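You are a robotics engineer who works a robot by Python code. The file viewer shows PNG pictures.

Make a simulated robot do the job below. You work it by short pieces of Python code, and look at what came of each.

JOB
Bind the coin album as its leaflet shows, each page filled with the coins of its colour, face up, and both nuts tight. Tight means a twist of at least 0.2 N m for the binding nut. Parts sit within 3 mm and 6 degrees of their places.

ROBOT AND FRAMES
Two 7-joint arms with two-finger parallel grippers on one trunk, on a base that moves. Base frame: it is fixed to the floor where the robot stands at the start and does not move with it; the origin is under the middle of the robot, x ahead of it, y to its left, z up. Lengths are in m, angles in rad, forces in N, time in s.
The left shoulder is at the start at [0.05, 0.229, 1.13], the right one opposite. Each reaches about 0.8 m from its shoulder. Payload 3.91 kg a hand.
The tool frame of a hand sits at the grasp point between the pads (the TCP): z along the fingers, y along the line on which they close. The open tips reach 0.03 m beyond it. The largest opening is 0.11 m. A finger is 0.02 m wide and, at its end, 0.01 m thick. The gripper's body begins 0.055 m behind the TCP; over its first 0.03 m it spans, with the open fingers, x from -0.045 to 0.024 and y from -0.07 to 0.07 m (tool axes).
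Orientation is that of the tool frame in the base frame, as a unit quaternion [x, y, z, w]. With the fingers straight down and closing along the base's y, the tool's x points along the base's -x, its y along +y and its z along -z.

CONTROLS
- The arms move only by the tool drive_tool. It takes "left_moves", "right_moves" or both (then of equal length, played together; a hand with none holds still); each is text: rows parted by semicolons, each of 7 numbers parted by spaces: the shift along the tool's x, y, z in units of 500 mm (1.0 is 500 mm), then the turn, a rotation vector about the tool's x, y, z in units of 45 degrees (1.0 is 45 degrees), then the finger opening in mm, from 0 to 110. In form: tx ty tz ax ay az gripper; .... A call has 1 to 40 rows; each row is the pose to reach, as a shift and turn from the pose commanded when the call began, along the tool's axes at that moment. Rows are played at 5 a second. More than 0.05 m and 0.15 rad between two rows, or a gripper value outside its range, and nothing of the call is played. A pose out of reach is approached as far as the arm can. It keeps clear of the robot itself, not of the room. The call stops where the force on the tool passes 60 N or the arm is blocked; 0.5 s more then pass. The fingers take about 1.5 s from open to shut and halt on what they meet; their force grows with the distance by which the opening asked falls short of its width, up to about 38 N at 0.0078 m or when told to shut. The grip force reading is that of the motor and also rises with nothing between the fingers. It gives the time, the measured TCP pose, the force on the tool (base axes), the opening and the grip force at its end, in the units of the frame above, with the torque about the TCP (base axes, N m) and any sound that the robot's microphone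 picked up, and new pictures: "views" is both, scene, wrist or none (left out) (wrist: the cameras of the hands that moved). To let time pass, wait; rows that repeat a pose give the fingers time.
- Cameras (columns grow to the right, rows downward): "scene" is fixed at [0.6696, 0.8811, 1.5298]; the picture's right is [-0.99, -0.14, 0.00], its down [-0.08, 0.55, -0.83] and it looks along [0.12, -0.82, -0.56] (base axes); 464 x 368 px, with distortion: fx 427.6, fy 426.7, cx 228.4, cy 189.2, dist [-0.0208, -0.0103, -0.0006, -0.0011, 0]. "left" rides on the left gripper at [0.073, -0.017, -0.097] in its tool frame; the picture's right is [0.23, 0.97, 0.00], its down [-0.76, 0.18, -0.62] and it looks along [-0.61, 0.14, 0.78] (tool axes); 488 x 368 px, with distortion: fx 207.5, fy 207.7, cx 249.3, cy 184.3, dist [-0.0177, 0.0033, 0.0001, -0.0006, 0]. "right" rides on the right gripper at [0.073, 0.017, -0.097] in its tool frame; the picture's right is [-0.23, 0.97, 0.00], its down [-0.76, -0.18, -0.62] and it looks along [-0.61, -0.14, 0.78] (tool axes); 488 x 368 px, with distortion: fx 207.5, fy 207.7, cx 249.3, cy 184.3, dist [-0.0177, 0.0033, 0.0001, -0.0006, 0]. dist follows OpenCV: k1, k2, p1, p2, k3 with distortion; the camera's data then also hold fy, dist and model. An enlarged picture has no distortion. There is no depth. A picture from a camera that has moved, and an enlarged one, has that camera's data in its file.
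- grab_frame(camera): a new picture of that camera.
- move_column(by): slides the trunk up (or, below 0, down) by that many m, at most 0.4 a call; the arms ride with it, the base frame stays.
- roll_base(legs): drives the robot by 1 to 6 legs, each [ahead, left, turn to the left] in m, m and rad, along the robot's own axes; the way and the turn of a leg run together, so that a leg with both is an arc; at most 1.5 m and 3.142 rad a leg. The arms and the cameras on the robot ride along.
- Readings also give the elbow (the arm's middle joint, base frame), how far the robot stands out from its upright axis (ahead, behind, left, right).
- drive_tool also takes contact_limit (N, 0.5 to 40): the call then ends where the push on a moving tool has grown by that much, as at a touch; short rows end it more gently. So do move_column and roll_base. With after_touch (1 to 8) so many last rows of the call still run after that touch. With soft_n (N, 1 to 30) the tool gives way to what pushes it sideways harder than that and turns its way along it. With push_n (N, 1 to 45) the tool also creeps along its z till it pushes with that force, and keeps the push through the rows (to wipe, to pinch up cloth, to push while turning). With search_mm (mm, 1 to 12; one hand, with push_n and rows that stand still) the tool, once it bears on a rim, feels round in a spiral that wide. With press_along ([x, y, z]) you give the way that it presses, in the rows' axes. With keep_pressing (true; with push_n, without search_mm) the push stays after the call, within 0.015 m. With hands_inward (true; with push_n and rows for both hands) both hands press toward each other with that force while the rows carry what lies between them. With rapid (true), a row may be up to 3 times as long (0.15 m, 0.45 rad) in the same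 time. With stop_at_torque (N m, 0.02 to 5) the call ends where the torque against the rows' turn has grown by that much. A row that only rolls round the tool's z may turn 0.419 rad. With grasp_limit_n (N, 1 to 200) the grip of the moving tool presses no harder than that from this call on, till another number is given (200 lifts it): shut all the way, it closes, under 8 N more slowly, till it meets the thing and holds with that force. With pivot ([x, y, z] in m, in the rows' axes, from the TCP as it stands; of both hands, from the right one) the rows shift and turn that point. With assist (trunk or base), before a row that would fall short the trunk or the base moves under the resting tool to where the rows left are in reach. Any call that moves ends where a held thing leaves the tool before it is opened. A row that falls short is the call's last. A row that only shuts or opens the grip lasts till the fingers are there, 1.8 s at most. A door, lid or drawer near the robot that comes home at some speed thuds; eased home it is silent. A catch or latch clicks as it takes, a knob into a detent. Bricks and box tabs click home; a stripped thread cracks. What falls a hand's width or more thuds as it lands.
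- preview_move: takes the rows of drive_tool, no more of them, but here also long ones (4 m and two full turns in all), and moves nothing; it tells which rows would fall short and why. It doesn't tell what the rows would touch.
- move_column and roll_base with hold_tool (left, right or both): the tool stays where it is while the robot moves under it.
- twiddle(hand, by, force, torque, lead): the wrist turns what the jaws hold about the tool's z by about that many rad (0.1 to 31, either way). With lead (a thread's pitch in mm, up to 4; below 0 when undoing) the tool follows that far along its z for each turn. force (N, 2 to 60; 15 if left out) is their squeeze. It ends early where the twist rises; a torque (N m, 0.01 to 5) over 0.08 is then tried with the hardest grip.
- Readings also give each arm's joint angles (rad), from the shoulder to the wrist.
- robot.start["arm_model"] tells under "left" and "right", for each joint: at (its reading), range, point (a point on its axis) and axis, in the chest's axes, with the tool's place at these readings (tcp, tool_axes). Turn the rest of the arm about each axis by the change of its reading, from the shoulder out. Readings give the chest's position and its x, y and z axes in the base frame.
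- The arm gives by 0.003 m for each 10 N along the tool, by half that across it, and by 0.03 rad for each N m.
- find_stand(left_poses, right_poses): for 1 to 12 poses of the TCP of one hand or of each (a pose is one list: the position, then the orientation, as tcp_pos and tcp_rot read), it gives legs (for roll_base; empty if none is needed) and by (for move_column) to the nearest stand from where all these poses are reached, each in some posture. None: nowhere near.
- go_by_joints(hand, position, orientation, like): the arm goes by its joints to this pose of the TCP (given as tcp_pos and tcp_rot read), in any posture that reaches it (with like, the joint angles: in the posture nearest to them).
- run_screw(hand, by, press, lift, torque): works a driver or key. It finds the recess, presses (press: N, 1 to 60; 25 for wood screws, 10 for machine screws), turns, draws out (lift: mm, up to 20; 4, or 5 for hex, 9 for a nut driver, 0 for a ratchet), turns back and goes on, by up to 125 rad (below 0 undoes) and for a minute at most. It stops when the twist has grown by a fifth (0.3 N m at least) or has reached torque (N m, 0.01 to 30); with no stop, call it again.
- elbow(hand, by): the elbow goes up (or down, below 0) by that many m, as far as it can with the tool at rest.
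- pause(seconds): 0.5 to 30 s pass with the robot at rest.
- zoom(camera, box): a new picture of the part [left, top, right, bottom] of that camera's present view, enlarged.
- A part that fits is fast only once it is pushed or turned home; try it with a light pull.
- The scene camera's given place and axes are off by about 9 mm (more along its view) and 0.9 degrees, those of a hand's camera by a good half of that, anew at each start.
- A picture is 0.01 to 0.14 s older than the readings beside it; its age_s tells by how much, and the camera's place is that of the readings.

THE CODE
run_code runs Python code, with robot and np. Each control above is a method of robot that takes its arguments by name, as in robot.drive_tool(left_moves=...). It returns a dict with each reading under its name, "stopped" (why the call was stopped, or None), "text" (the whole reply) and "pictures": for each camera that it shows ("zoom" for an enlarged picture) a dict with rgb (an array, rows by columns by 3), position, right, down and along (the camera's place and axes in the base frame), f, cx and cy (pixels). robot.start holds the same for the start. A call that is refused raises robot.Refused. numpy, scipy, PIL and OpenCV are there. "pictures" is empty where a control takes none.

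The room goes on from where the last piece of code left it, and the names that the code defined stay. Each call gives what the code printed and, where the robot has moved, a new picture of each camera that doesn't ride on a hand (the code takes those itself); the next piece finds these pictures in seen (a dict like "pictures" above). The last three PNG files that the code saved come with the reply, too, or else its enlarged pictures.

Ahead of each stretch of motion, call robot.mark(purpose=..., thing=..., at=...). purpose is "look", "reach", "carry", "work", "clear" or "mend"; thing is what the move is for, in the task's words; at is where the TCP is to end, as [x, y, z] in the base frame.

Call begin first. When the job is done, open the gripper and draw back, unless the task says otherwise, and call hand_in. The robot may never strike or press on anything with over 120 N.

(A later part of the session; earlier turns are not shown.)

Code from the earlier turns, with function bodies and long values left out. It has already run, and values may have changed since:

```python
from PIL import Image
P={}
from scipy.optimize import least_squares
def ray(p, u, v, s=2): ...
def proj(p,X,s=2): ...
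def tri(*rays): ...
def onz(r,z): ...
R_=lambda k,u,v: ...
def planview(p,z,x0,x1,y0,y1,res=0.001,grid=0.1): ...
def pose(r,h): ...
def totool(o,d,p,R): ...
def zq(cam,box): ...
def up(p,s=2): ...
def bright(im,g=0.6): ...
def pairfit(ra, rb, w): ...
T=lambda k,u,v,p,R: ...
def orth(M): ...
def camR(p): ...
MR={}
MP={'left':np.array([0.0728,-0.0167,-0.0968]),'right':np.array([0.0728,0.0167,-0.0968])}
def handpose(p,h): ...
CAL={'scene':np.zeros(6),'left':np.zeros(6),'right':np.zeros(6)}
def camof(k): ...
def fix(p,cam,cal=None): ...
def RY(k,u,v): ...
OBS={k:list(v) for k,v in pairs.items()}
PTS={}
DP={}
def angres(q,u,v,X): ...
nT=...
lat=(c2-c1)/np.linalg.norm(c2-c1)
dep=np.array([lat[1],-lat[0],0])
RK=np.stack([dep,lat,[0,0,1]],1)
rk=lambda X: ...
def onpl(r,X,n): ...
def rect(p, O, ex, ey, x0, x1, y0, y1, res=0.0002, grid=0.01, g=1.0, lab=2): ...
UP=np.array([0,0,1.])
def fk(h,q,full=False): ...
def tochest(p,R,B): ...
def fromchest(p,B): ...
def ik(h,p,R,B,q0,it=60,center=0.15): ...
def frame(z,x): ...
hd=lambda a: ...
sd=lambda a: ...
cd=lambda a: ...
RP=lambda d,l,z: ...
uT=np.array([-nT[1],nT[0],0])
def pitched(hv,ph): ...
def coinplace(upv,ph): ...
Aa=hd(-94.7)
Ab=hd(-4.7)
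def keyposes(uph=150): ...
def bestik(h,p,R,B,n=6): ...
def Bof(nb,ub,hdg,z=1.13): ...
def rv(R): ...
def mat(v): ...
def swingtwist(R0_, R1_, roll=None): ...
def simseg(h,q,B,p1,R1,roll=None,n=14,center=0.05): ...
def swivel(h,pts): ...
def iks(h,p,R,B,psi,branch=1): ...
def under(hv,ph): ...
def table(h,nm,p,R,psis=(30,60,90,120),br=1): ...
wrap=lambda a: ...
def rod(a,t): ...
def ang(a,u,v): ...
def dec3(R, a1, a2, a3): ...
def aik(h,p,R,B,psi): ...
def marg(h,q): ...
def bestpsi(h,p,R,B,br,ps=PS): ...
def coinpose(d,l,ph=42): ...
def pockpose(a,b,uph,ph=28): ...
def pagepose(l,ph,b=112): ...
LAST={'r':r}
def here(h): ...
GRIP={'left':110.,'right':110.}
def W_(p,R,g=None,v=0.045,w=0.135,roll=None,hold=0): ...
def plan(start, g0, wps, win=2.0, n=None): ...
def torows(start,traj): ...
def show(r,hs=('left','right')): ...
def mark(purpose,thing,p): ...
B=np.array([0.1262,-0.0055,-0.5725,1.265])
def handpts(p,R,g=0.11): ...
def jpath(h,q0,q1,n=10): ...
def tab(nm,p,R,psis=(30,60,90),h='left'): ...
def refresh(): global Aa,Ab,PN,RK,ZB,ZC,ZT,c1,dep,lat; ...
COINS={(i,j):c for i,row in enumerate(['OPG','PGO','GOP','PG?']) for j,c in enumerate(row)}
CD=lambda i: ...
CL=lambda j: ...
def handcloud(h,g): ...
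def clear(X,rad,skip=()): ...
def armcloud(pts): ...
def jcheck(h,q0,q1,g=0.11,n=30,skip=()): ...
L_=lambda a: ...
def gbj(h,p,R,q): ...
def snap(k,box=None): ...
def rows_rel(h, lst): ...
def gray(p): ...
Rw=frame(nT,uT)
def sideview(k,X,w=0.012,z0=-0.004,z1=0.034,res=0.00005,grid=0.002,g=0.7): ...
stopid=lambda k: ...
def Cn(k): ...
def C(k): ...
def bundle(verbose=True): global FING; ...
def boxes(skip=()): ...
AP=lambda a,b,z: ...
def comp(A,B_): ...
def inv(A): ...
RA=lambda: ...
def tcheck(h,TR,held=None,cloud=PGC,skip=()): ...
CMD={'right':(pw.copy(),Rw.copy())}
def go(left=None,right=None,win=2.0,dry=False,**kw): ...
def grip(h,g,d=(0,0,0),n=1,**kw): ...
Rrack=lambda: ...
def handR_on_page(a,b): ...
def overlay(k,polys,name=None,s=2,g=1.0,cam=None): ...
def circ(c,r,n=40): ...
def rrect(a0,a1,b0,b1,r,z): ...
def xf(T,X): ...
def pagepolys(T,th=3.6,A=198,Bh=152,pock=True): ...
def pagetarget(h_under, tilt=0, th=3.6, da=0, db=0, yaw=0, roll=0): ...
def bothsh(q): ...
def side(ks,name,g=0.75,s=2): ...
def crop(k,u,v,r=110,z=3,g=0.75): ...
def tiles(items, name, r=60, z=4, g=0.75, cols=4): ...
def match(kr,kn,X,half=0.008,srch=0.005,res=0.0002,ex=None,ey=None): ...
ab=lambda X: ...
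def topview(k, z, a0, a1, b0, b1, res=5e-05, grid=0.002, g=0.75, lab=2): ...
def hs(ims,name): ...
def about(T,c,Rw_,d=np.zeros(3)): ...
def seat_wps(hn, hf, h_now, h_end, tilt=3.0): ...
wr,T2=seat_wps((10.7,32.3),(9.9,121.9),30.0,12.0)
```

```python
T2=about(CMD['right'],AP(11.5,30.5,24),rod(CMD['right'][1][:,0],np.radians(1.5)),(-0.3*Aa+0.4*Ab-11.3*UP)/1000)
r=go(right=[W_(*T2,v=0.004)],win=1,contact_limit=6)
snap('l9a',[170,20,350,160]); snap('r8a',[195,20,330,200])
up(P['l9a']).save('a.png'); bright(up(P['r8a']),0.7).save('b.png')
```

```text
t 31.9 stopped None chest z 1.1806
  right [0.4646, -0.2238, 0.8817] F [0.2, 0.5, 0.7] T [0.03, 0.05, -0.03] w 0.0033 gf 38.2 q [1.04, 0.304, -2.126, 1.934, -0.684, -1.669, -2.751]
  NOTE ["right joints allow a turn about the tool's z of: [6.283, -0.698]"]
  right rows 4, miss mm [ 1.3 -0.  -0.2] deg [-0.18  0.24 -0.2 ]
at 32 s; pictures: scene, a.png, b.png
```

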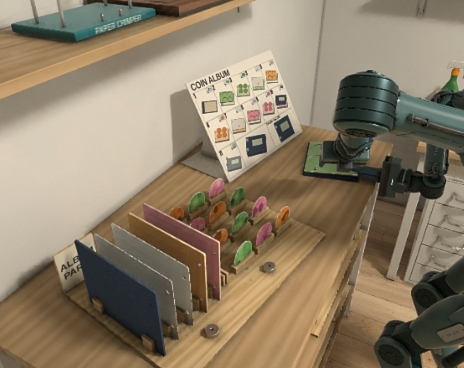

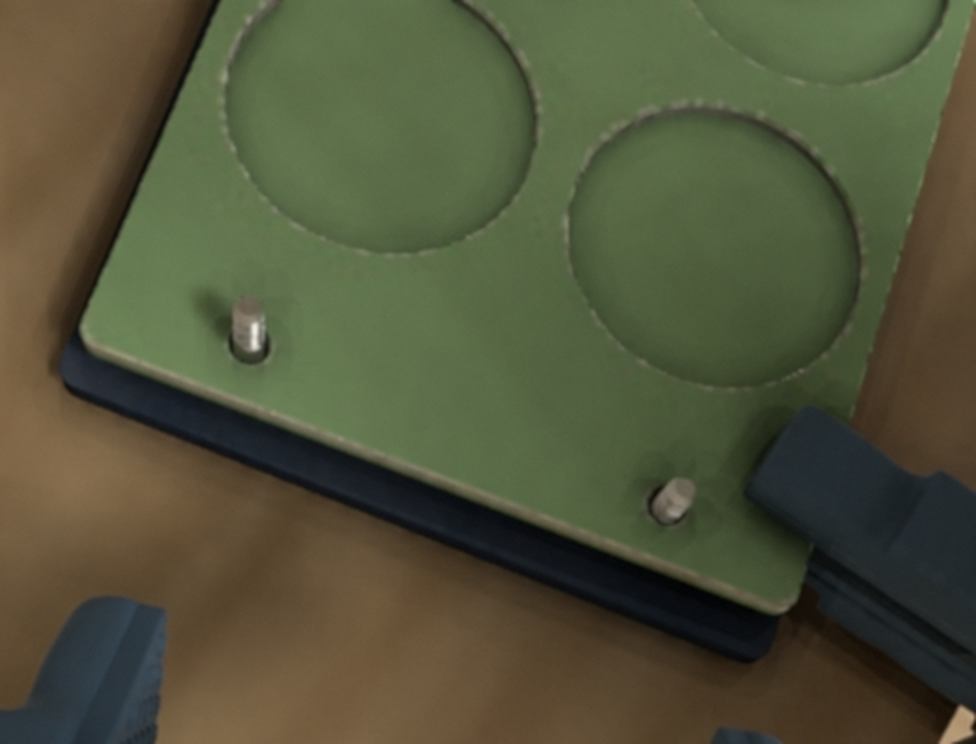

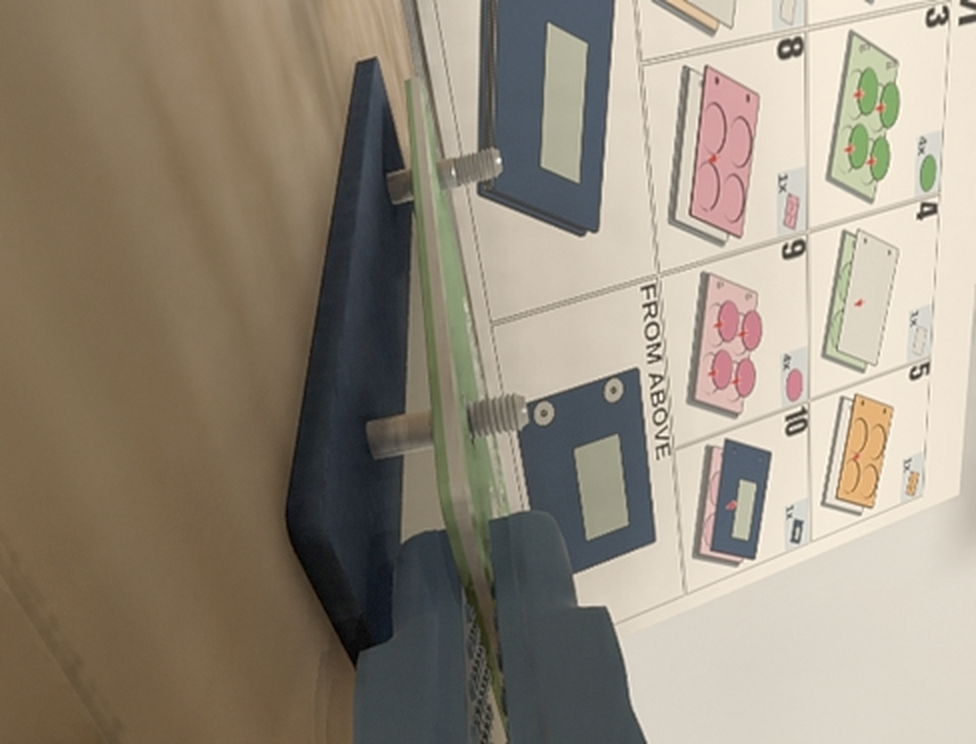

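```python
p0,R0_=CMD['right']
for du,dn,z,yaw in ((0.2,0.04,0.93,0),(0.22,0.03,0.96,0),(0.22,0.03,0.93,20),(0.25,0.02,0.95,35)):
    pwait=p0-uT*du-nT*dn; pwait[2]=z; Rwait=rod(UP,np.radians(yaw))@Rw
    print(du,dn,z,yaw,ab(pwait).round(0),[aik('right',pwait,Rwait,B,psi)[1].round(2) for psi in (85,100)])
```

```text
0.2 0.04 0.93 0 [ 206. -104.   66.] [array([ 0.23,  1.12, -1.12,  2.22, -1.16, -0.9 , -2.76]), array([ 0.77,  1.15, -1.74,  2.22, -1.12, -1.12, -2.64])]
0.22 0.03 0.96 0 [228. -99.  96.] [array([ 0.15,  1.17, -0.93,  2.27, -1.06, -0.81, -2.8 ]), array([ 0.78,  1.24, -1.63,  2.27, -1.05, -1.02, -2.65])]
0.22 0.03 0.93 20 [228. -99.  66.] [array([-0.14,  1.12, -0.54,  2.06, -1.96, -0.33, -1.92]), array([ 0.31,  1.27, -1.1 ,  2.06, -1.7 , -0.55, -2.06])]
0.25 0.02 0.95 35 [259. -96.  86.] [array([-0.07,  1.15, -0.41,  1.89, -3.12, -0.47, -0.66]), array([ 0.32,  1.31, -0.94,  1.89, -2.59, -0.54, -1.08])]
at 32 s; pictures: none, as the robot has not moved
```

```python
def release_wps(th,op=9.5,lift=None):
    p0,R0_=CMD['right']; lift=(op-th)/2000 if lift is None else lift
    p1=p0+UP*lift; p2=p1-nT*0.026
    return [W_(p1,R0_,op,hold=3),W_(p1,R0_,op,hold=1),W_(p2,R0_,op,v=0.007)],p2
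wr,p2=release_wps(3.3,9.5,0.0025)
pwait=p0-uT*0.19-nT*0.038; pwait[2]=0.92
mark('clear','green page',p2)
r=go(right=wr,win=1)
snap('l10a',[170,20,350,160]); snap('r9a',[195,20,330,200])
up(P['l10a']).save('a.png'); bright(up(P['r9a']),0.7).save('b.png')
```

```text
t 34.4 stopped None chest z 1.1806
  right [0.4402, -0.2181, 0.8848] F [1.0, 1.0, 0.3] T [0.0, 0.02, -0.02] w 0.0084 gf 0.2 q [1.016, 0.312, -2.15, 1.997, -0.723, -1.735, -2.779]
  NOTE ["right joints allow a turn about the tool's z of: [6.283, -0.698]"]
  right rows 9, miss mm [ 1.3 -0.3 -0.8] deg [-0.15  0.32 -0.18]
at 34 s; pictures: scene, a.png, b.png
```

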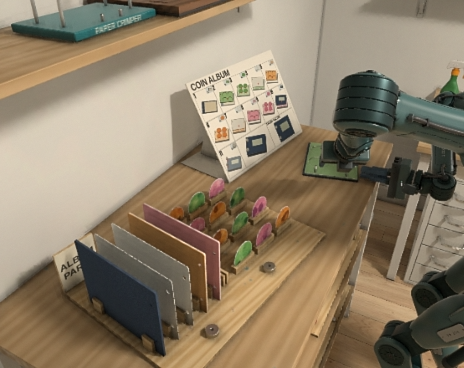

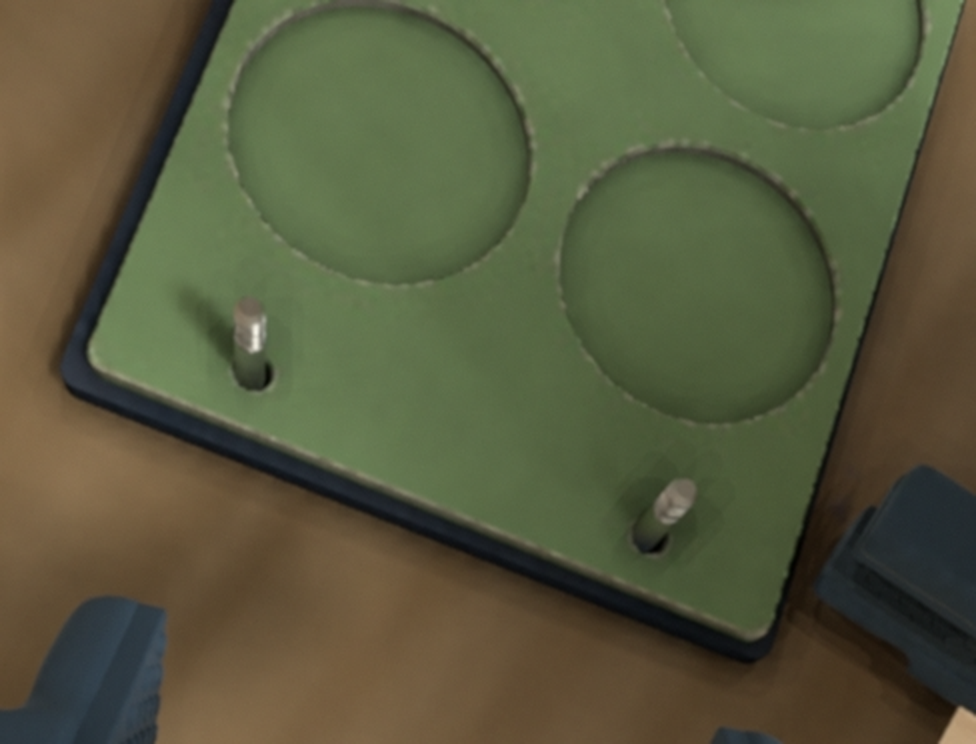

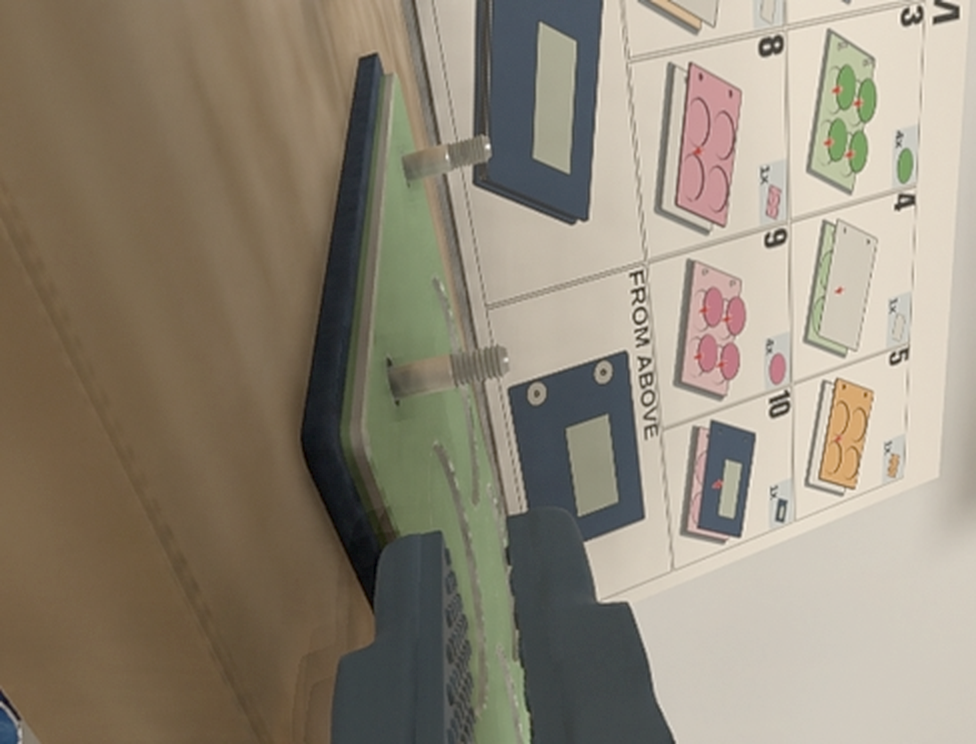

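```python
snap('l10b',[170,0,390,165])
for nm in ('cf','cn'):
    a,b,sc,d=match('l6a','l10a',PTS['tie_'+nm],half=0.004); print(nm,sc,d*1000); OBS['tie_'+nm].append(('l10a',*b,1.0))
OBS['post_far_top'].append(('l10a',250,310,2)); OBS['post_near_top'].append(('l10a',682,489,2))
bundle(False); refresh()
Image.fromarray(topview('l10b',3.5,-12,205,-12,165,0.0002,0.01)).save('a.png')
from scipy.ndimage import map_coordinates,gaussian_filter
def chan(k,kind,sig=0.7):
    a=np.asarray(P[k]['rgb']).astype(float)
    f={'min':lambda:a.min(2),'white':lambda:a.min(2)/(a.max(2)+8)*255,'gray':lambda:a.mean(2)}[kind]()
    return gaussian_filter(f,sig)
def edges(q,img,X,Xout,rng,mode='rise'):
    # search along the picture normal of the contour; Xout: points just outside
    uv=proj(q,X,1); t=np.gradient(uv,axis=0); n=np.stack([t[:,1],-t[:,0]],1); n/=np.linalg.norm(n,axis=1)[:,None]+1e-9
    n*=np.sign(np.sum((proj(q,Xout,1)-uv)*n,1))[:,None]
    s=np.arange(-rng,rng+.01,0.25); S=uv[:,None]+s[None,:,None]*n[:,None]
    ok=(S[...,0].min(1)>1)&(S[...,0].max(1)<img.shape[1]-2)&(S[...,1].min(1)>1)&(S[...,1].max(1)<img.shape[0]-2)
    v=map_coordinates(img,[S[...,1],S[...,0]],order=1,mode='nearest'); g=np.gradient(v,axis=1)*4
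    if mode=='fall': g=-g
    if mode=='abs': g=np.abs(g)
    if mode=='ridge':
        g=v-gaussian_filter(v,(0,8))
    i=g.argmax(1); st=g[np.arange(len(i)),i]; ok&=(i>0)&(i<len(s)-1)
    return uv+s[i][:,None]*n,n,st,ok
def ring(c,R,r,t): return c+r*(np.outer(np.cos(t),R[:,0])+np.outer(np.sin(t),R[:,1]))
def fitring(ks,model,x0,sig,t,kind='white',mode='rise',rngs=(0.004,0.002,0.001),thr=4,mask=None,name=None):
    x=np.array(x0,float); imgs={k:chan(k,kind) for k in ks}; Q={k:C(k) for k in ks}
    for rg in rngs:
        c,R,r=model(x); E=[]
        for k in ks:
            sc=P[k]['f']/abs((c-Q[k]['position'])@Q[k]['along']); X=ring(c,R,r,t)
            e,n,stg,ok=edges(Q[k],imgs[k],X,ring(c,R,r*1.03,t),max(rg*sc,1.6),mode); ok&=stg>thr
            if mask: ok&=mask(k,X)
            E.append((k,e,n,ok,sc))
        def f(y):
            c,R,r=model(y); X=ring(c,R,r,t)
            return np.concatenate([np.sum((proj(Q[k],X,1)-e)*n,1)[ok]/0.5 for k,e,n,ok,sc in E]+[(y-x0)/np.array(sig)])
        s=least_squares(f,x,loss='cauchy',f_scale=1.0,x_scale=np.array(sig)); x=s.x
    res=np.abs(s.fun[:-len(x)])*0.5
    return x,dict(n=len(res),med=round(float(np.median(res)),2) if len(res) else None,inl=int((res<1).sum())),E
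def coinmodel(x): # dep,lat,z (mm) of the face centre, lean deg, radius
    R=rod(lat,np.radians(x[3]))@np.stack([-lat,UP,-dep],1); return RP(*x[:3]),R,x[4]/1000
CPOS={}; ov={k:[] for k in('l2b','l3b','s_coins')}
tt=np.radians(np.linspace(-15,195,70))
for (i,j) in COINS:
    ks=['l2b','l3b']+(['s_coins'] if j<2 or i==0 else [])+(['l1c'] if i in(1,2) else [])
    x,info,E=fitring(ks,coinmodel,[CD(i)-1,CL(j),31,0,30.5],[4,4,2,2,0.7],tt); CPOS[(i,j)]=x; print((i,j),COINS[(i,j)],x.round(1),info)
    for k in ov: ov[k].append((ring(*coinmodel(x),tt),(0,0,255)))
overlay('l2b',ov['l2b'],'b.png'); overlay('l3b',ov['l3b'],'c.png')
```

```text
cf 0.9499773979187012 [ 0.4338 -0.184   0.    ]
cn 0.7592644691467285 [0.177  0.9571 0.    ]
scene [-6.0127  4.52   -4.6872] [ 0.1077 -1.1592 -0.4218]
left [-1.8229 -2.0817  5.0242] [ 0.079   0.4328 -0.0652]
right [-8.095 -2.66   8.488] [ 0.1727 -0.0606  0.0039]
fing [  9.4808  28.3588 -44.7625] cost 28.823947820675116 300
ZB 0.8679335297953242 ZT 0.8585420388620274 ZC 0.8638218593844116 c1 [0.576  0.0618 0.8679] dep -28.410215383073755 Ab -4.626814463056864 0.09033605489512343
(0, 0) O [94.5 49.9 32.5 -0.4 29.9] {'n': 167, 'med': 0.19, 'inl': 166}
(0, 1) P [ 94.9 129.4  32.2  -0.7  29.9] {'n': 180, 'med': 0.21, 'inl': 178}
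(0, 2) G [ 94.8 209.7  32.4  -1.   29.9] {'n': 184, 'med': 0.15, 'inl': 183}
(1, 0) P [162.8  49.4  32.5  -0.6  29.6] {'n': 267, 'med': 0.17, 'inl': 265}
(1, 1) G [162.9 129.5  32.4  -1.2  29.8] {'n': 276, 'med': 0.27, 'inl': 272}
(1, 2) O [163.2 209.5  32.3  -1.6  30. ] {'n': 199, 'med': 0.26, 'inl': 196}
(2, 0) G [231.   49.   32.1  -0.1  29.7] {'n': 254, 'med': 0.29, 'inl': 249}
(2, 1) O [230.9 129.5  32.4  -0.6  30. ] {'n': 226, 'med': 0.33, 'inl': 221}
(2, 2) P [231.1 209.5  32.8  -2.2  29.9] {'n': 192, 'med': 0.3, 'inl': 179}
(3, 0) P [299.8  48.6  31.8  -0.6  29.9] {'n': 209, 'med': 0.34, 'inl': 208}
(3, 1) G [299.6 129.1  31.7  -0.1  30. ] {'n': 204, 'med': 0.35, 'inl': 203}
(3, 2) O [298.2 209.8  33.1  -0.8  29.9] {'n': 139, 'med': 0.16, 'inl': 138}
at 34 s; pictures: a.png, b.png, c.png
```

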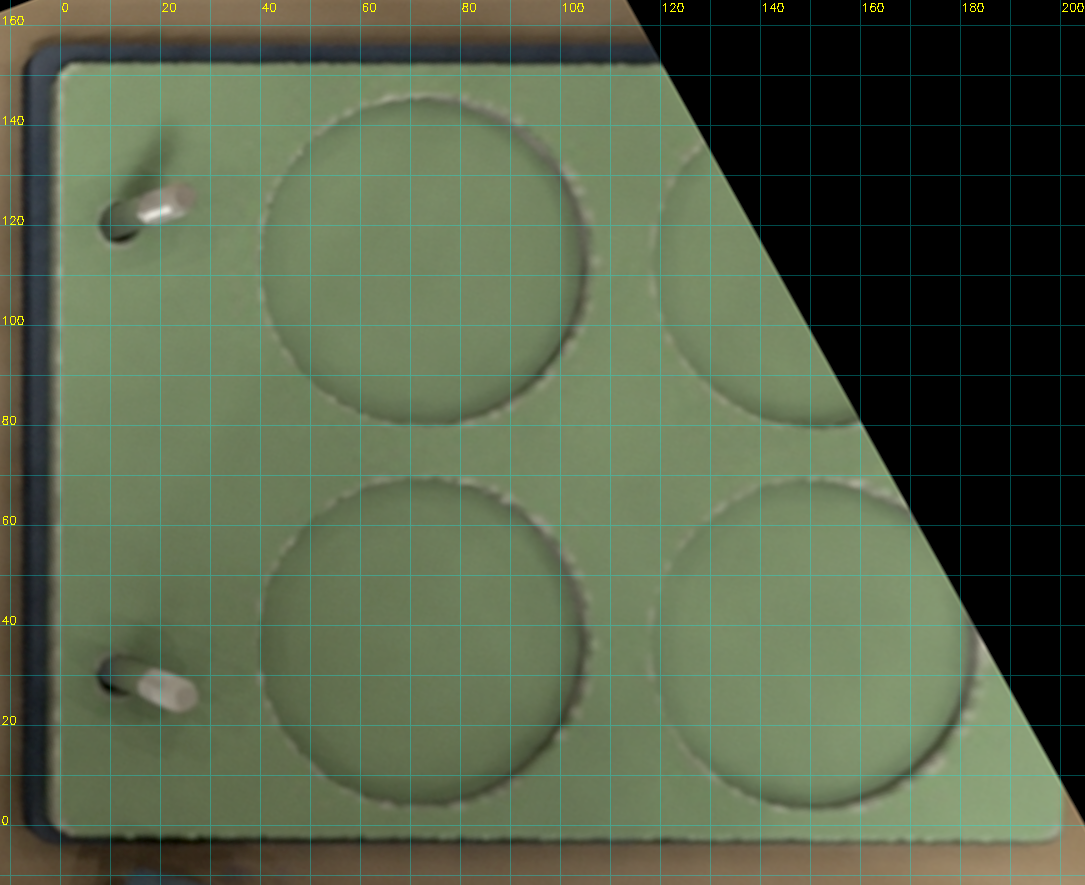

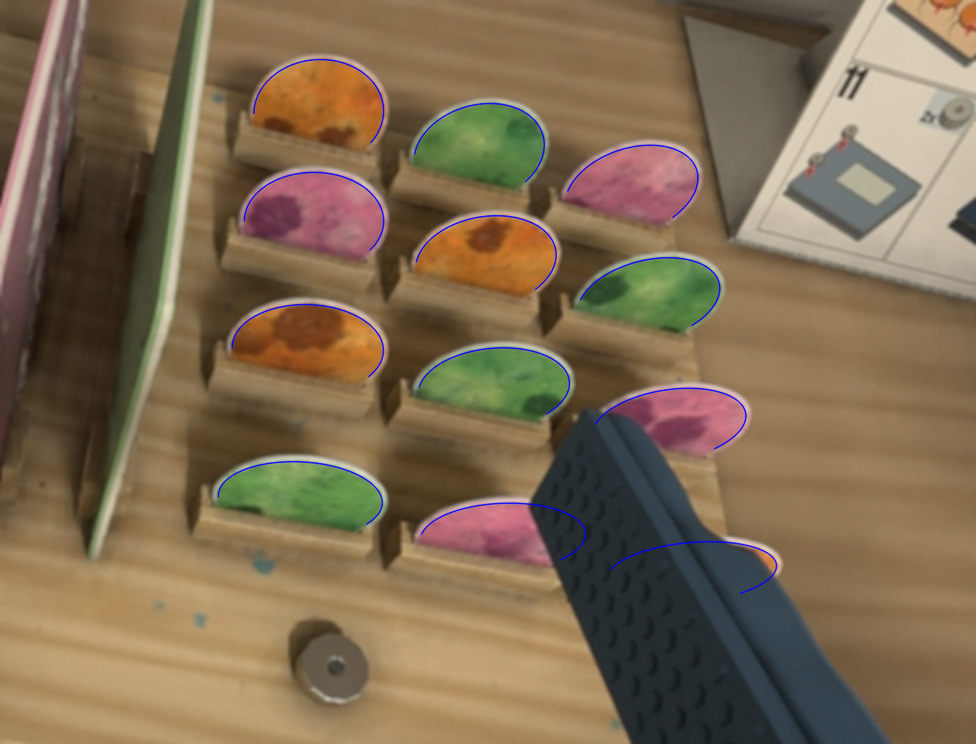

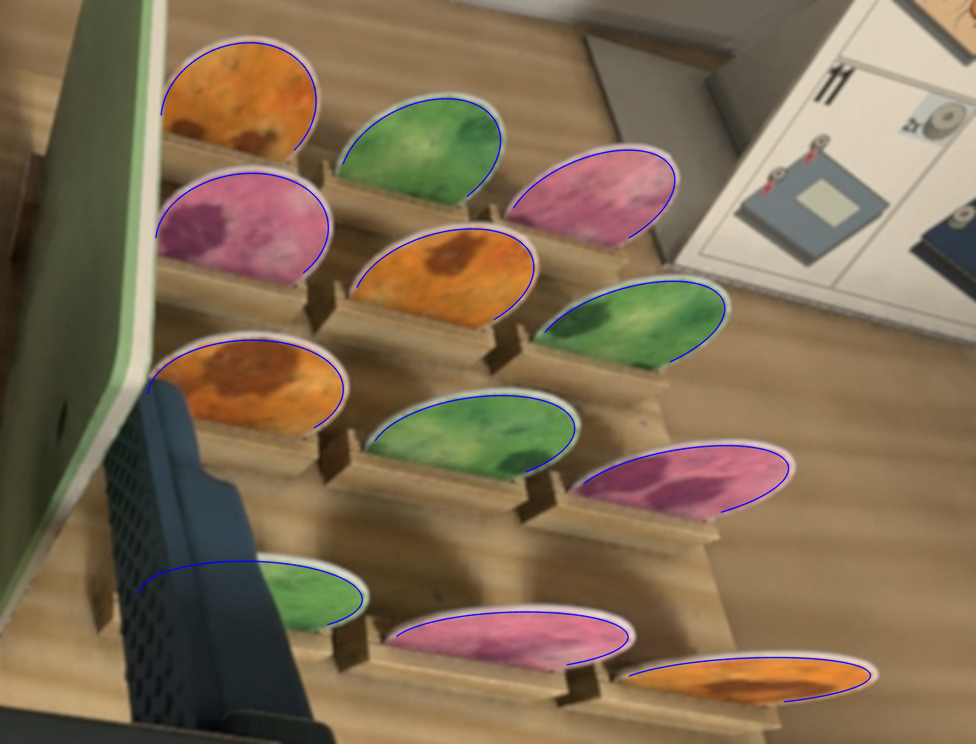

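```python
COINS_ALL=dict(COINS)
CD=lambda i:95.8+68.1*i; CL=lambda j:49.5+80*j
PHI=41; XC,ZCn=0.0012,0.0243
def coingrasp(i,j):
    x=CPOS[(i,j)]; R=pitched(dep,PHI); c=RP(x[0]+1.0,x[1],32.3); return c-R@np.array([XC,0,ZCn]),R
q0=np.array(LAST['r']['left_joint angles'])
p,R=coingrasp(0,2)
for back,upz in ((0.04,0.06),(0.02,0.12)):
  stg=p-R[:,2]*back+UP*upz
  for psi in (50,70,85):
    for br in (0,1):
        q=aik('left',stg,R,B,psi)[br]; print(back,upz,psi,br,q.round(2),end=' '); jcheck('left',q0,q,0.069)
```

```text
0.04 0.06 50 0 [-0.48  0.78  0.87  2.13 -2.08  1.23 -0.02] left hand (0.056, (0, 1), np.float64(1.0)) arm (0.129, 'pink', np.float64(1.0)) dev 0.148 len 0.53
0.04 0.06 50 1 [-0.48  0.78  0.87  2.13  1.06 -1.23  3.12] left hand (0.056, (0, 2), np.float64(1.0)) arm (0.129, 'pink', np.float64(1.0)) dev 0.123 len 0.49
0.04 0.06 70 0 [-0.85  0.97  0.98  2.13 -1.99  0.95  0.13] left hand (0.055, (0, 2), np.float64(0.97)) arm (0.129, 'pink', np.float64(1.0)) dev 0.117 len 0.49
0.04 0.06 70 1 [-0.85  0.97  0.98  2.13  1.15 -0.95 -3.01] left hand (0.056, (0, 1), np.float64(0.97)) arm (0.129, 'pink', np.float64(0.97)) dev 0.096 len 0.45
0.04 0.06 85 0 [-1.24  1.07  1.18  2.13 -1.95  0.73  0.26] left hand (0.048, (0, 2), np.float64(0.93)) arm (0.129, 'pink', np.float64(1.0)) dev 0.094 len 0.47
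0.04 0.06 85 1 [-1.24  1.07  1.18  2.13  1.19 -0.73 -2.89] left hand (0.049, (0, 2), np.float64(0.9)) arm (0.122, (0, 0), np.float64(0.33)) dev 0.076 len 0.42
0.02 0.12 50 0 [-0.41  0.91  0.89  2.11 -2.02  1.31  0.06] left hand (0.059, 'pink', np.float64(1.0)) arm (0.141, 'pink', np.float64(1.0)) dev 0.150 len 0.53
0.02 0.12 50 1 [-0.41  0.91  0.89  2.11  1.12 -1.31 -3.08] left hand (0.059, 'pink', np.float64(1.0)) arm (0.142, 'pink', np.float64(1.0)) dev 0.116 len 0.48
0.02 0.12 70 0 [-0.87  1.08  1.1   2.11 -1.91  1.02  0.19] left hand (0.059, 'pink', np.float64(1.0)) arm (0.141, 'pink', np.float64(1.0)) dev 0.124 len 0.50
0.02 0.12 70 1 [-0.87  1.08  1.1   2.11  1.23 -1.02 -2.95] left hand (0.059, 'pink', np.float64(1.0)) arm (0.14, (0, 0), np.float64(0.13)) dev 0.094 len 0.45
0.02 0.12 85 0 [-1.36  1.15  1.41  2.11 -1.84  0.8   0.28] left hand (0.059, 'pink', np.float64(1.0)) arm (0.141, 'pink', np.float64(1.0)) dev 0.103 len 0.49
0.02 0.12 85 1 [-1.36  1.15  1.41  2.11  1.3  -0.8  -2.86] left hand (0.059, 'pink', np.float64(1.0)) arm (0.131, (0, 0), np.float64(0.3)) dev 0.076 len 0.43
at 34 s; pictures: none, as the robot has not moved
```

```python
wr=[W_(pwait,Rw,26)]
TR=go(right=wr,dry=True); tcheck('right',TR['right'])
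mark('clear','green page',pwait); r=go(right=wr); print(r['right_elbow'])
p,R=coingrasp(0,2); stg=p-R[:,2]*0.045+UP*0.05
q=aik('left',stg,R,B,58)[0]; jcheck('left',q0,q,0.069)
mark('reach','green coin',p)
try:
    r=gbj('left',stg,R,q); CMD['left']=(stg,R); print(r['left_elbow'])
except robot.Refused as e: print('refused',e)
snap('l11'); up(P['l11']).save('a.png'); snap('r10'); up(P['r10']).save('b.png')
```

```text
7 rows; every row is in reach
right hand (0.007, 'table', 0) wrist (0.078, 'table', 0)
t 36.1 stopped None chest z 1.1807
  right [0.3668, -0.3922, 0.9195] F [-0.5, -0.2, 0.0] T [0.0, -0.02, 0.01] w 0.0259 gf 0.0 q [1.148, 1.005, -2.208, 2.187, -1.04, -1.342, -2.552]
  NOTE ["right joints allow a turn about the tool's z of: [5.76, -0.524]"]
  right rows 7, miss mm [0.8 0.9 0.5] deg [ 0.06  0.14 -0.29]
[0.0395, -0.524, 1.0977]
left hand (0.053, (0, 2), np.float64(1.0)) arm (0.129, 'pink', np.float64(1.0)) dev 0.136 len 0.51
t 40.1 stopped None chest z 1.1807
  left [0.7124, 0.2258, 0.9948] F [0.5, 0.1, 0.3] T [-0.01, 0.01, -0.02] w 0.0693 gf 0.0 q [-0.695, 0.871, 0.918, 2.135, -2.032, 1.052, 0.059]
  miss mm [ 1.6  3.4 -0.4] deg [0.16 0.06 0.14] like [-0.63  0.84  0.9   2.13 -2.04  1.1   0.03]
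[0.3319, 0.429, 1.0275]
at 40 s; pictures: scene, a.png, b.png
```

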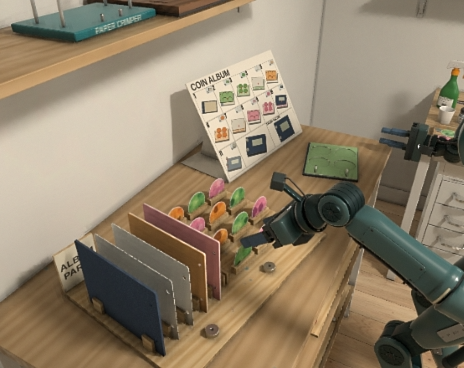

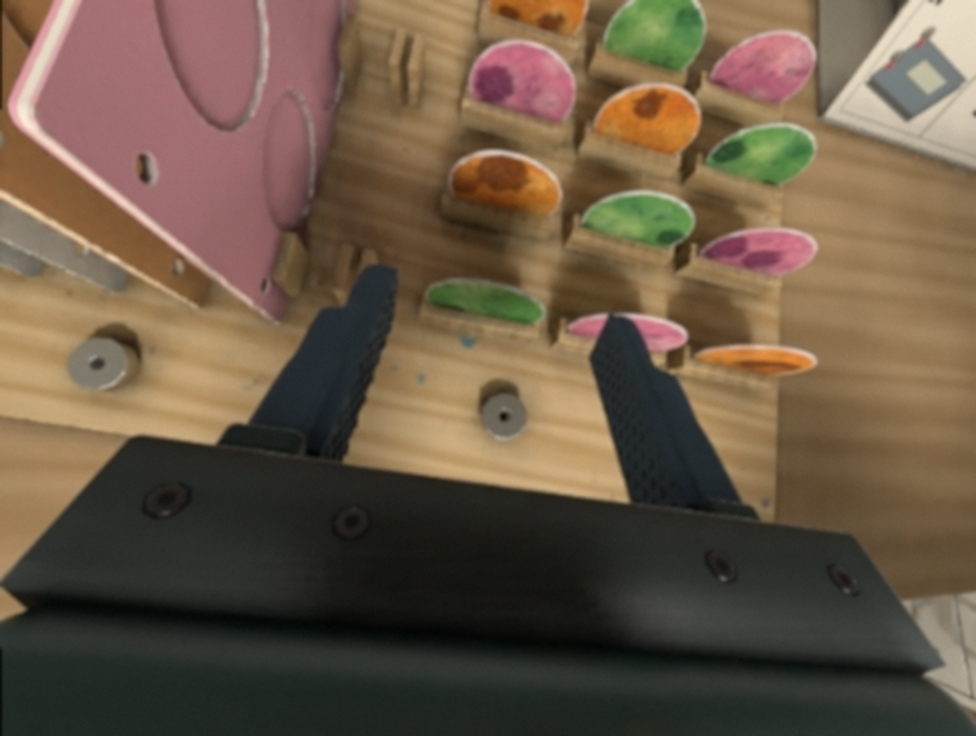

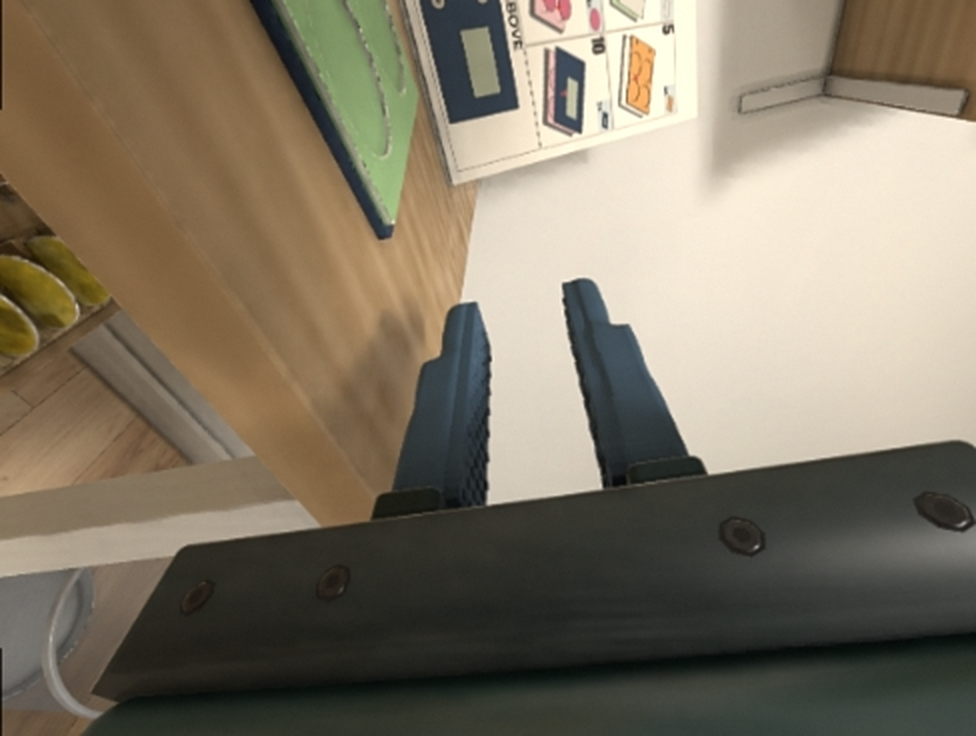

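```python
def truepose(k):
    h=camof(k); q=C(k); c=CAL[h]; Rm=MR[h]@mat(c[3:]); pm=MP[h]+MR[h]@c[:3]
    R=camR(q)@Rm.T; return q['position']-R@pm,R
def occl(k,X,g=None):
    # True where X is not hidden by this hand's own fingers or body
    h=camof(k)
    if h=='scene': return np.ones(len(X),bool)
    p,R=truepose(k); g=(GRIP[h] if g is None else g)/1000; o=R.T@(C(k)['position']-p); D=(X-p)@R-o; ok=np.ones(len(X),bool)
    bx=[([-.011,g/2-.0005,-.06],[.011,g/2+.011,.030]),([-.011,-g/2-.011,-.06],[.011,-g/2+.0005,.030]),([-.012,g/2,-.06],[.012,g/2+.018,.002]),([-.012,-g/2-.018,-.06],[.012,-g/2,.002]),([-.05,-.08,-.12],[.024,.08,-.053])]
    for lo,hi in bx:
        t0=(np.array(lo)-o)/D; t1=(np.array(hi)-o)/D; a=np.minimum(t0,t1).max(1); b=np.maximum(t0,t1).min(1); ok&=~((a<b)&(a<1)&(b>0))
    return ok
def localize(items,k0,sig=(0.0015,0.003),rngs=(0.004,0.002,0.001),name=None):
    # items: (picture, X, Xout, kind, mode); solves this stop's pose
    sid=stopid(k0); x=np.zeros(6); S=np.array([sig[0]]*3+[sig[1]]*3); im={}
    for rg in rngs:
        DP[sid]=x; E=[]
        for k,X,Xo,kind,mode in items:
            if (k,kind) not in im: im[(k,kind)]=chan(k,kind)
            q=C(k); sc=P[k]['f']/abs((X.mean(0)-q['position'])@q['along'])
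            e,n,stg_,ok=edges(q,im[(k,kind)],X,Xo,max(rg*sc,1.6),mode); ok&=(stg_>4)&occl(k,X); E.append((Cn(k),X[ok],e[ok],n[ok]))
        f=lambda y: np.concatenate([np.sum((proj(fix(q,None,y),X,1)-e)*n,1)/0.7 for q,X,e,n in E if len(X)]+[y/S*3])
        s=least_squares(f,x,loss='cauchy',x_scale=S); x=s.x
    DP[sid]=x; res=np.abs(s.fun[:-6])*0.7; print('loc',(x[:3]*1000).round(1),np.degrees(x[3:]).round(2),'n',len(res),'med %.2f'%np.median(res),'inl',int((res<1).sum()))
    if name: overlay(k0,[(X,(0,0,255)) for k,X,_,_,_ in items if k==k0],name)
def coinitems(k):
    it=[]
    for ij in COINS:
        c,R,r=coinmodel(CPOS[ij]); it.append((k,ring(c,R,r,tt),ring(c,R,r*1.03,tt),'white','rise'))
    return it
snap('l11a',[195,10,420,195]); localize(coinitems('l11a'),'l11a',name='a.png')
tp=truepose('l11a'); print('true-cmd',(RK.T@(tp[0]-CMD['left'][0])*1000).round(1),np.degrees(RK.T@rv(tp[1]@CMD['left'][1].T)).round(2))
```

```text
loc [ 2.3 -0.5 -0.4] [ 0.1   0.16 -0.08] n 721 med 0.28 inl 702
true-cmd [0.9 1.4 0.5] [-0.03  0.01  0.21]
at 40 s; pictures: a.png
```

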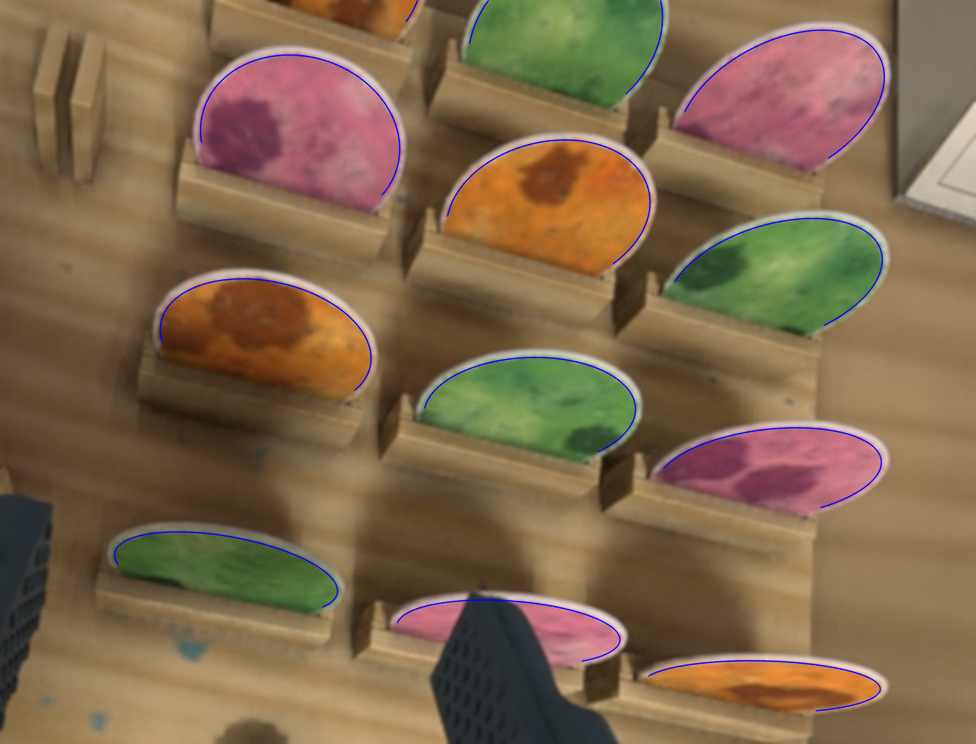

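```python
CMD['left']=tp
p,R=coingrasp(0,2)
wl=[W_(p-R[:,2]*0.022+UP*0.006,R,70.5,v=0.03),W_(p,R,v=0.01)]
TR=go(left=wl,dry=True); tcheck('left',TR['left'],skip=((0,2),))
r=go(left=wl)
snap('l12'); snap('l12a',[150,70,350,230]); snap('l12b',[170,0,488,240]); snap('s6',[215,205,300,275])
localize(coinitems('l12b')+coinitems('l12a'),'l12a',name='a.png')
tp=truepose('l12a'); print('true-cmd',(RK.T@(tp[0]-CMD['left'][0])*1000).round(1),np.degrees(RK.T@rv(tp[1]@CMD['left'][1].T)).round(2))
up(P['s6']).save('b.png')
```

```text
7 rows; every row is in reach
left hand (0.004, (0, 1), 3) wrist (0.092, 'board', 6)
t 42.0 stopped None chest z 1.1807
  left [0.7408, 0.2074, 0.914] F [0.3, -0.4, -0.4] T [0.01, 0.01, 0.01] w 0.0693 gf 0.0 q [-0.576, 0.871, 0.602, 1.969, -2.176, 0.846, 0.049]
  NOTE ["left joints allow a turn about the tool's z of: [3.491, -4.014]"]
  left rows 7, miss mm [ 0.4 -0.1 -1.6] deg [ 0.16 -0.09  0.15]
loc [ 0.5 -0.  -0.8] [0.03 0.25 0.05] n 579 med 0.43 inl 486
true-cmd [ 0.5 -0.8 -0.6] [-0.04 -0.08  0.06]
at 42 s; pictures: scene, a.png, b.png
```

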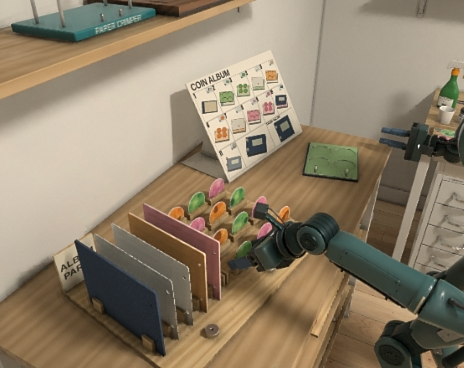

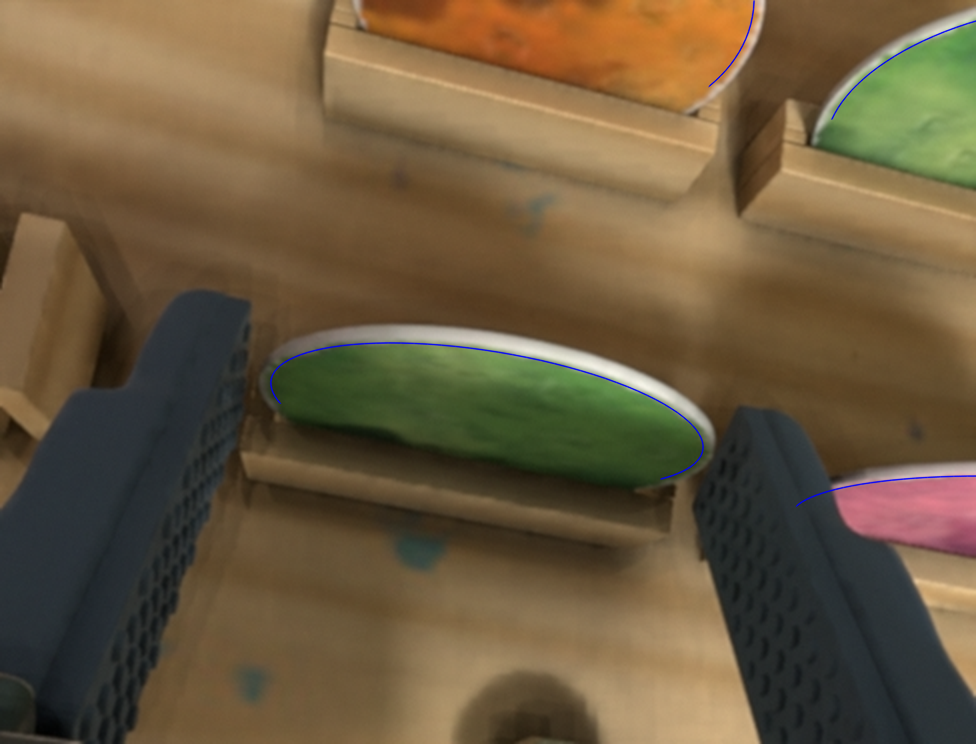

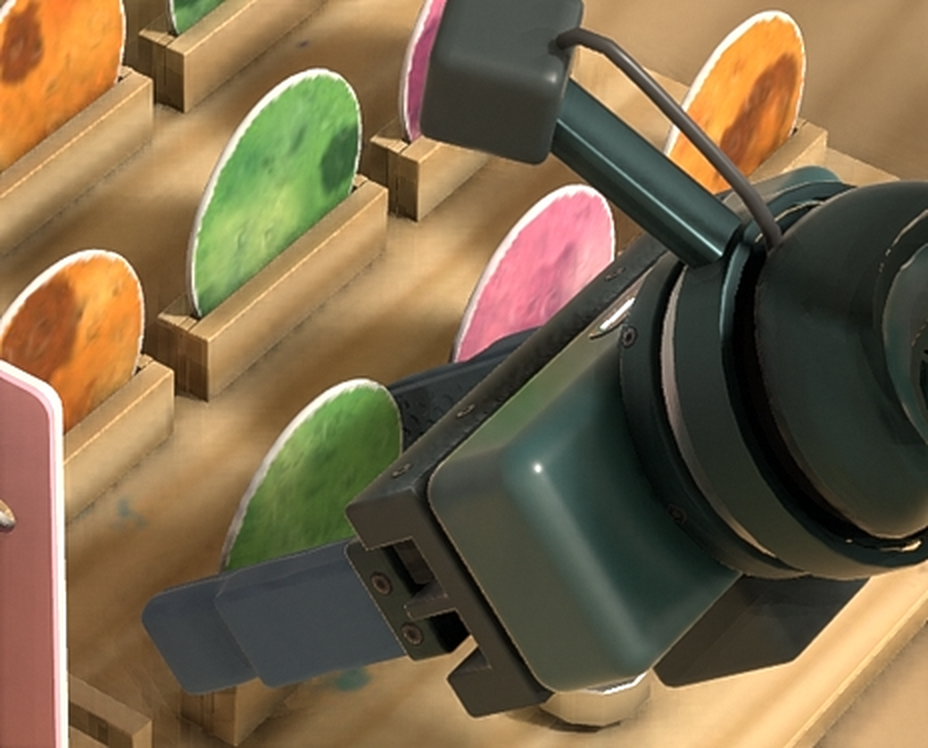

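```python
r=grip('left',0,lat*0.0007+UP*0.0004,n=2,grasp_limit_n=13)
snap('l13a',[150,70,350,230])
def heldmodel(k):
    p,R=truepose(k)
    def m(x): # face centre x,y,z in the tool (mm), turn about tool y and about the coin's upright (deg), radius
        Rc=R@rod([0,1,0],np.radians(x[3]))@pitched(np.array([1.,0,0]),PHI).T@rod(UP,np.radians(x[4]))@np.array([[0,0,-1],[-1,0,0],[0,1,0.]])
        return p+R@(np.array(x[:3])/1000),Rc,x[5]/1000
    return m
H0=[XC*1000-0.65,0,ZCn*1000-0.75,0,0,30.2]
x,info,E=fitring(['l13a'],heldmodel('l13a'),H0,[3,1,3,5,3,0.5],tt,mask=occl); print(x.round(2),info)
overlay('l13a',[(ring(*heldmodel('l13a')(x),tt),(0,0,255))],'a.png')
```

```text
t 43.1 stopped None chest z 1.1807
  left [0.7415, 0.21, 0.9149] F [0.2, 0.1, -0.1] T [0.02, 0.0, -0.05] w 0.0624 gf 10.4 q [-0.578, 0.871, 0.604, 1.965, -2.169, 0.846, 0.042]
  NOTE ["left joints allow a turn about the tool's z of: [3.491, -4.014]"]
[ 1.18  0.19 22.91  0.69  0.03 30.28] {'n': 70, 'med': 0.4, 'inl': 59}
at 43 s; pictures: scene, a.png
```

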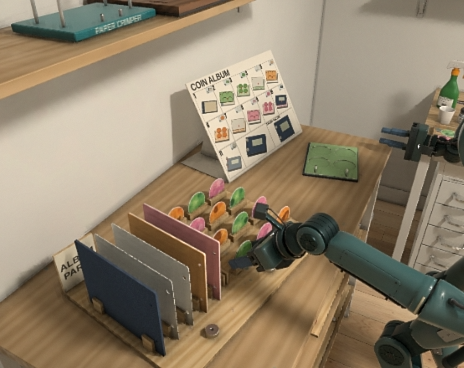

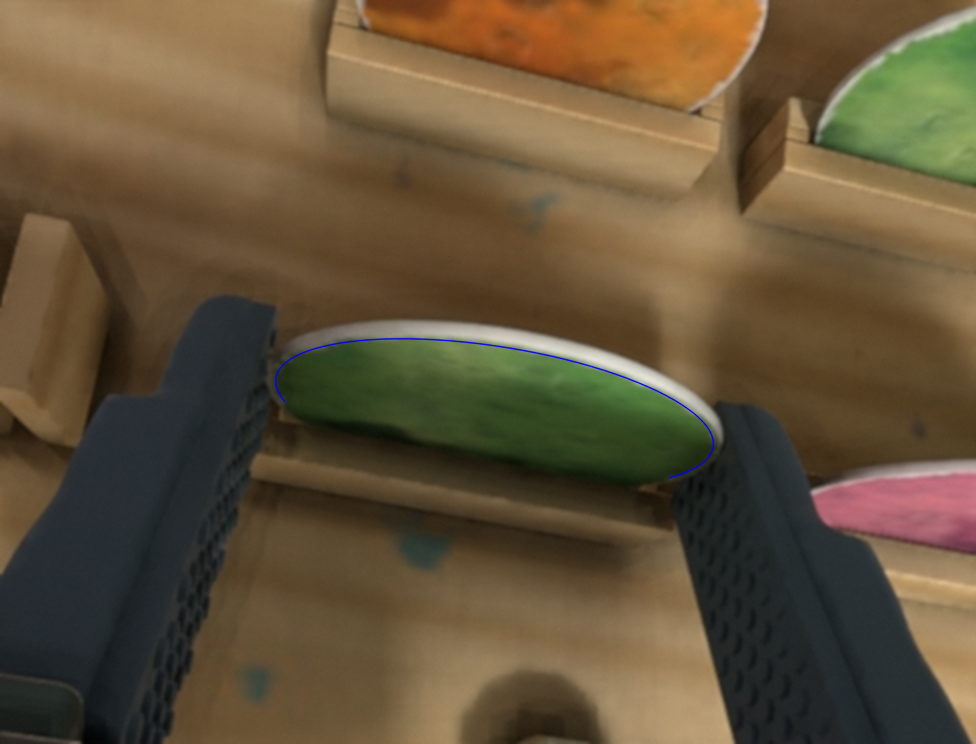

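```python
POCK={'fo':(151.3,112.6),'fs':(73,113),'no':(151,36),'ns':(72.7,36.5)}
UPH=152; TILT=17
def placeR(): return coinplace(hd(UPH),PHI-TILT)
def hoverpose(pk,top,above=13):
    R=placeR(); c=AP(*POCK[pk],top+9+above)-hd(UPH)*0.001
    return c-R@np.array([XC+0.0005,0,ZCn-0.0003]),R
for pk in POCK:
    print(pk,*[aik('left',*hoverpose(pk,3.5),B,psi)[0].round(2) for psi in (60,90)])
COC=np.vstack([ring(np.zeros(3),np.eye(3),0.031,np.linspace(0,2*np.pi,16))])
CinL=(np.array([XC,0,ZCn]),pitched(np.array([1.,0,0]),PHI).T@np.array([[0,0,-1],[-1,0,0],[0,1,0.]]))
def carrycoin(pk,top):
    p0,R0_=CMD['left']; p1,R1=hoverpose(pk,top); f,sw,tw=swingtwist(R0_,R1,1)
    a=p0+UP*0.03; b=p0+UP*0.095-dep*0.01; b[2]=max(b[2],1.005); e=p1+UP*0.055
    return [W_(a,R0_,v=0.015),W_(b,f(0.06),w=0.145),W_(b+(e-b)*0.6+UP*0.035-nT*0.0,f(0.62),w=0.145,roll=1),W_(e,f(0.97),w=0.145,roll=1),W_(p1,R1,v=0.025)]
del COINS[(0,2)]
wl=carrycoin('fo',3.5); TR=go(left=wl,dry=True); tcheck('left',TR['left'],CinL,COC)
def handgap(TRl):
    rc=CMD['right'][0]+handcloud('right',GRIP['right']/1000)@CMD['right'][1].T
    return round(min(np.linalg.norm((p+handcloud('left',g/1000)@R.T)[:,None]-rc[None],axis=2).min() for p,R,g in TRl)*1000)
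print(handgap(TR['left']),handgap([(*hoverpose('no',3.5,0),62)]))
```

```text
fo [ 1.15 -0.06 -1.23  1.12 -2.49  1.51 -2.  ] [ 1.42 -0.02 -1.67  1.12 -2.08  1.3  -1.81]
fs [ 1.06  0.2  -1.2   1.51 -2.49  1.62 -1.95] [ 1.42  0.25 -1.67  1.51 -2.13  1.35 -1.7 ]
no [ 1.11 -0.08 -1.29  1.32 -2.51  1.64 -1.81] [ 1.42 -0.06 -1.69  1.32 -2.11  1.4  -1.59]
ns [ 1.03  0.15 -1.28  1.69 -2.51  1.74 -1.75] [ 1.42  0.19 -1.7   1.69 -2.16  1.46 -1.48]
28 rows; every row is in reach
left hand (0.024, 'table', 27) wrist (0.094, 'pink', 0)
  held [(6, 'board'), (17, 'board'), (20, (0, 1)), (32, (0, 1)), (40, (0, 1)), (36, (0, 1)), (35, (0, 1)), (36, (0, 1)), (38, (0, 0)), (39, (0, 0)), (42, (0, 0)), (47, (0, 0)), (57, (1, 0)), (72, (1, 0)), (94, (1, 0)), (118, 'table'), (119, 'table'), (115, 'table'), (110, 'table'), (105, 'table'), (100, 'table'), (94, 'table'), (89, 'table'), (82, 'table'), (68, 'table'), (47, 'table'), (29, 'table'), (22, 'table')]
74 31
at 43 s; pictures: scene
```

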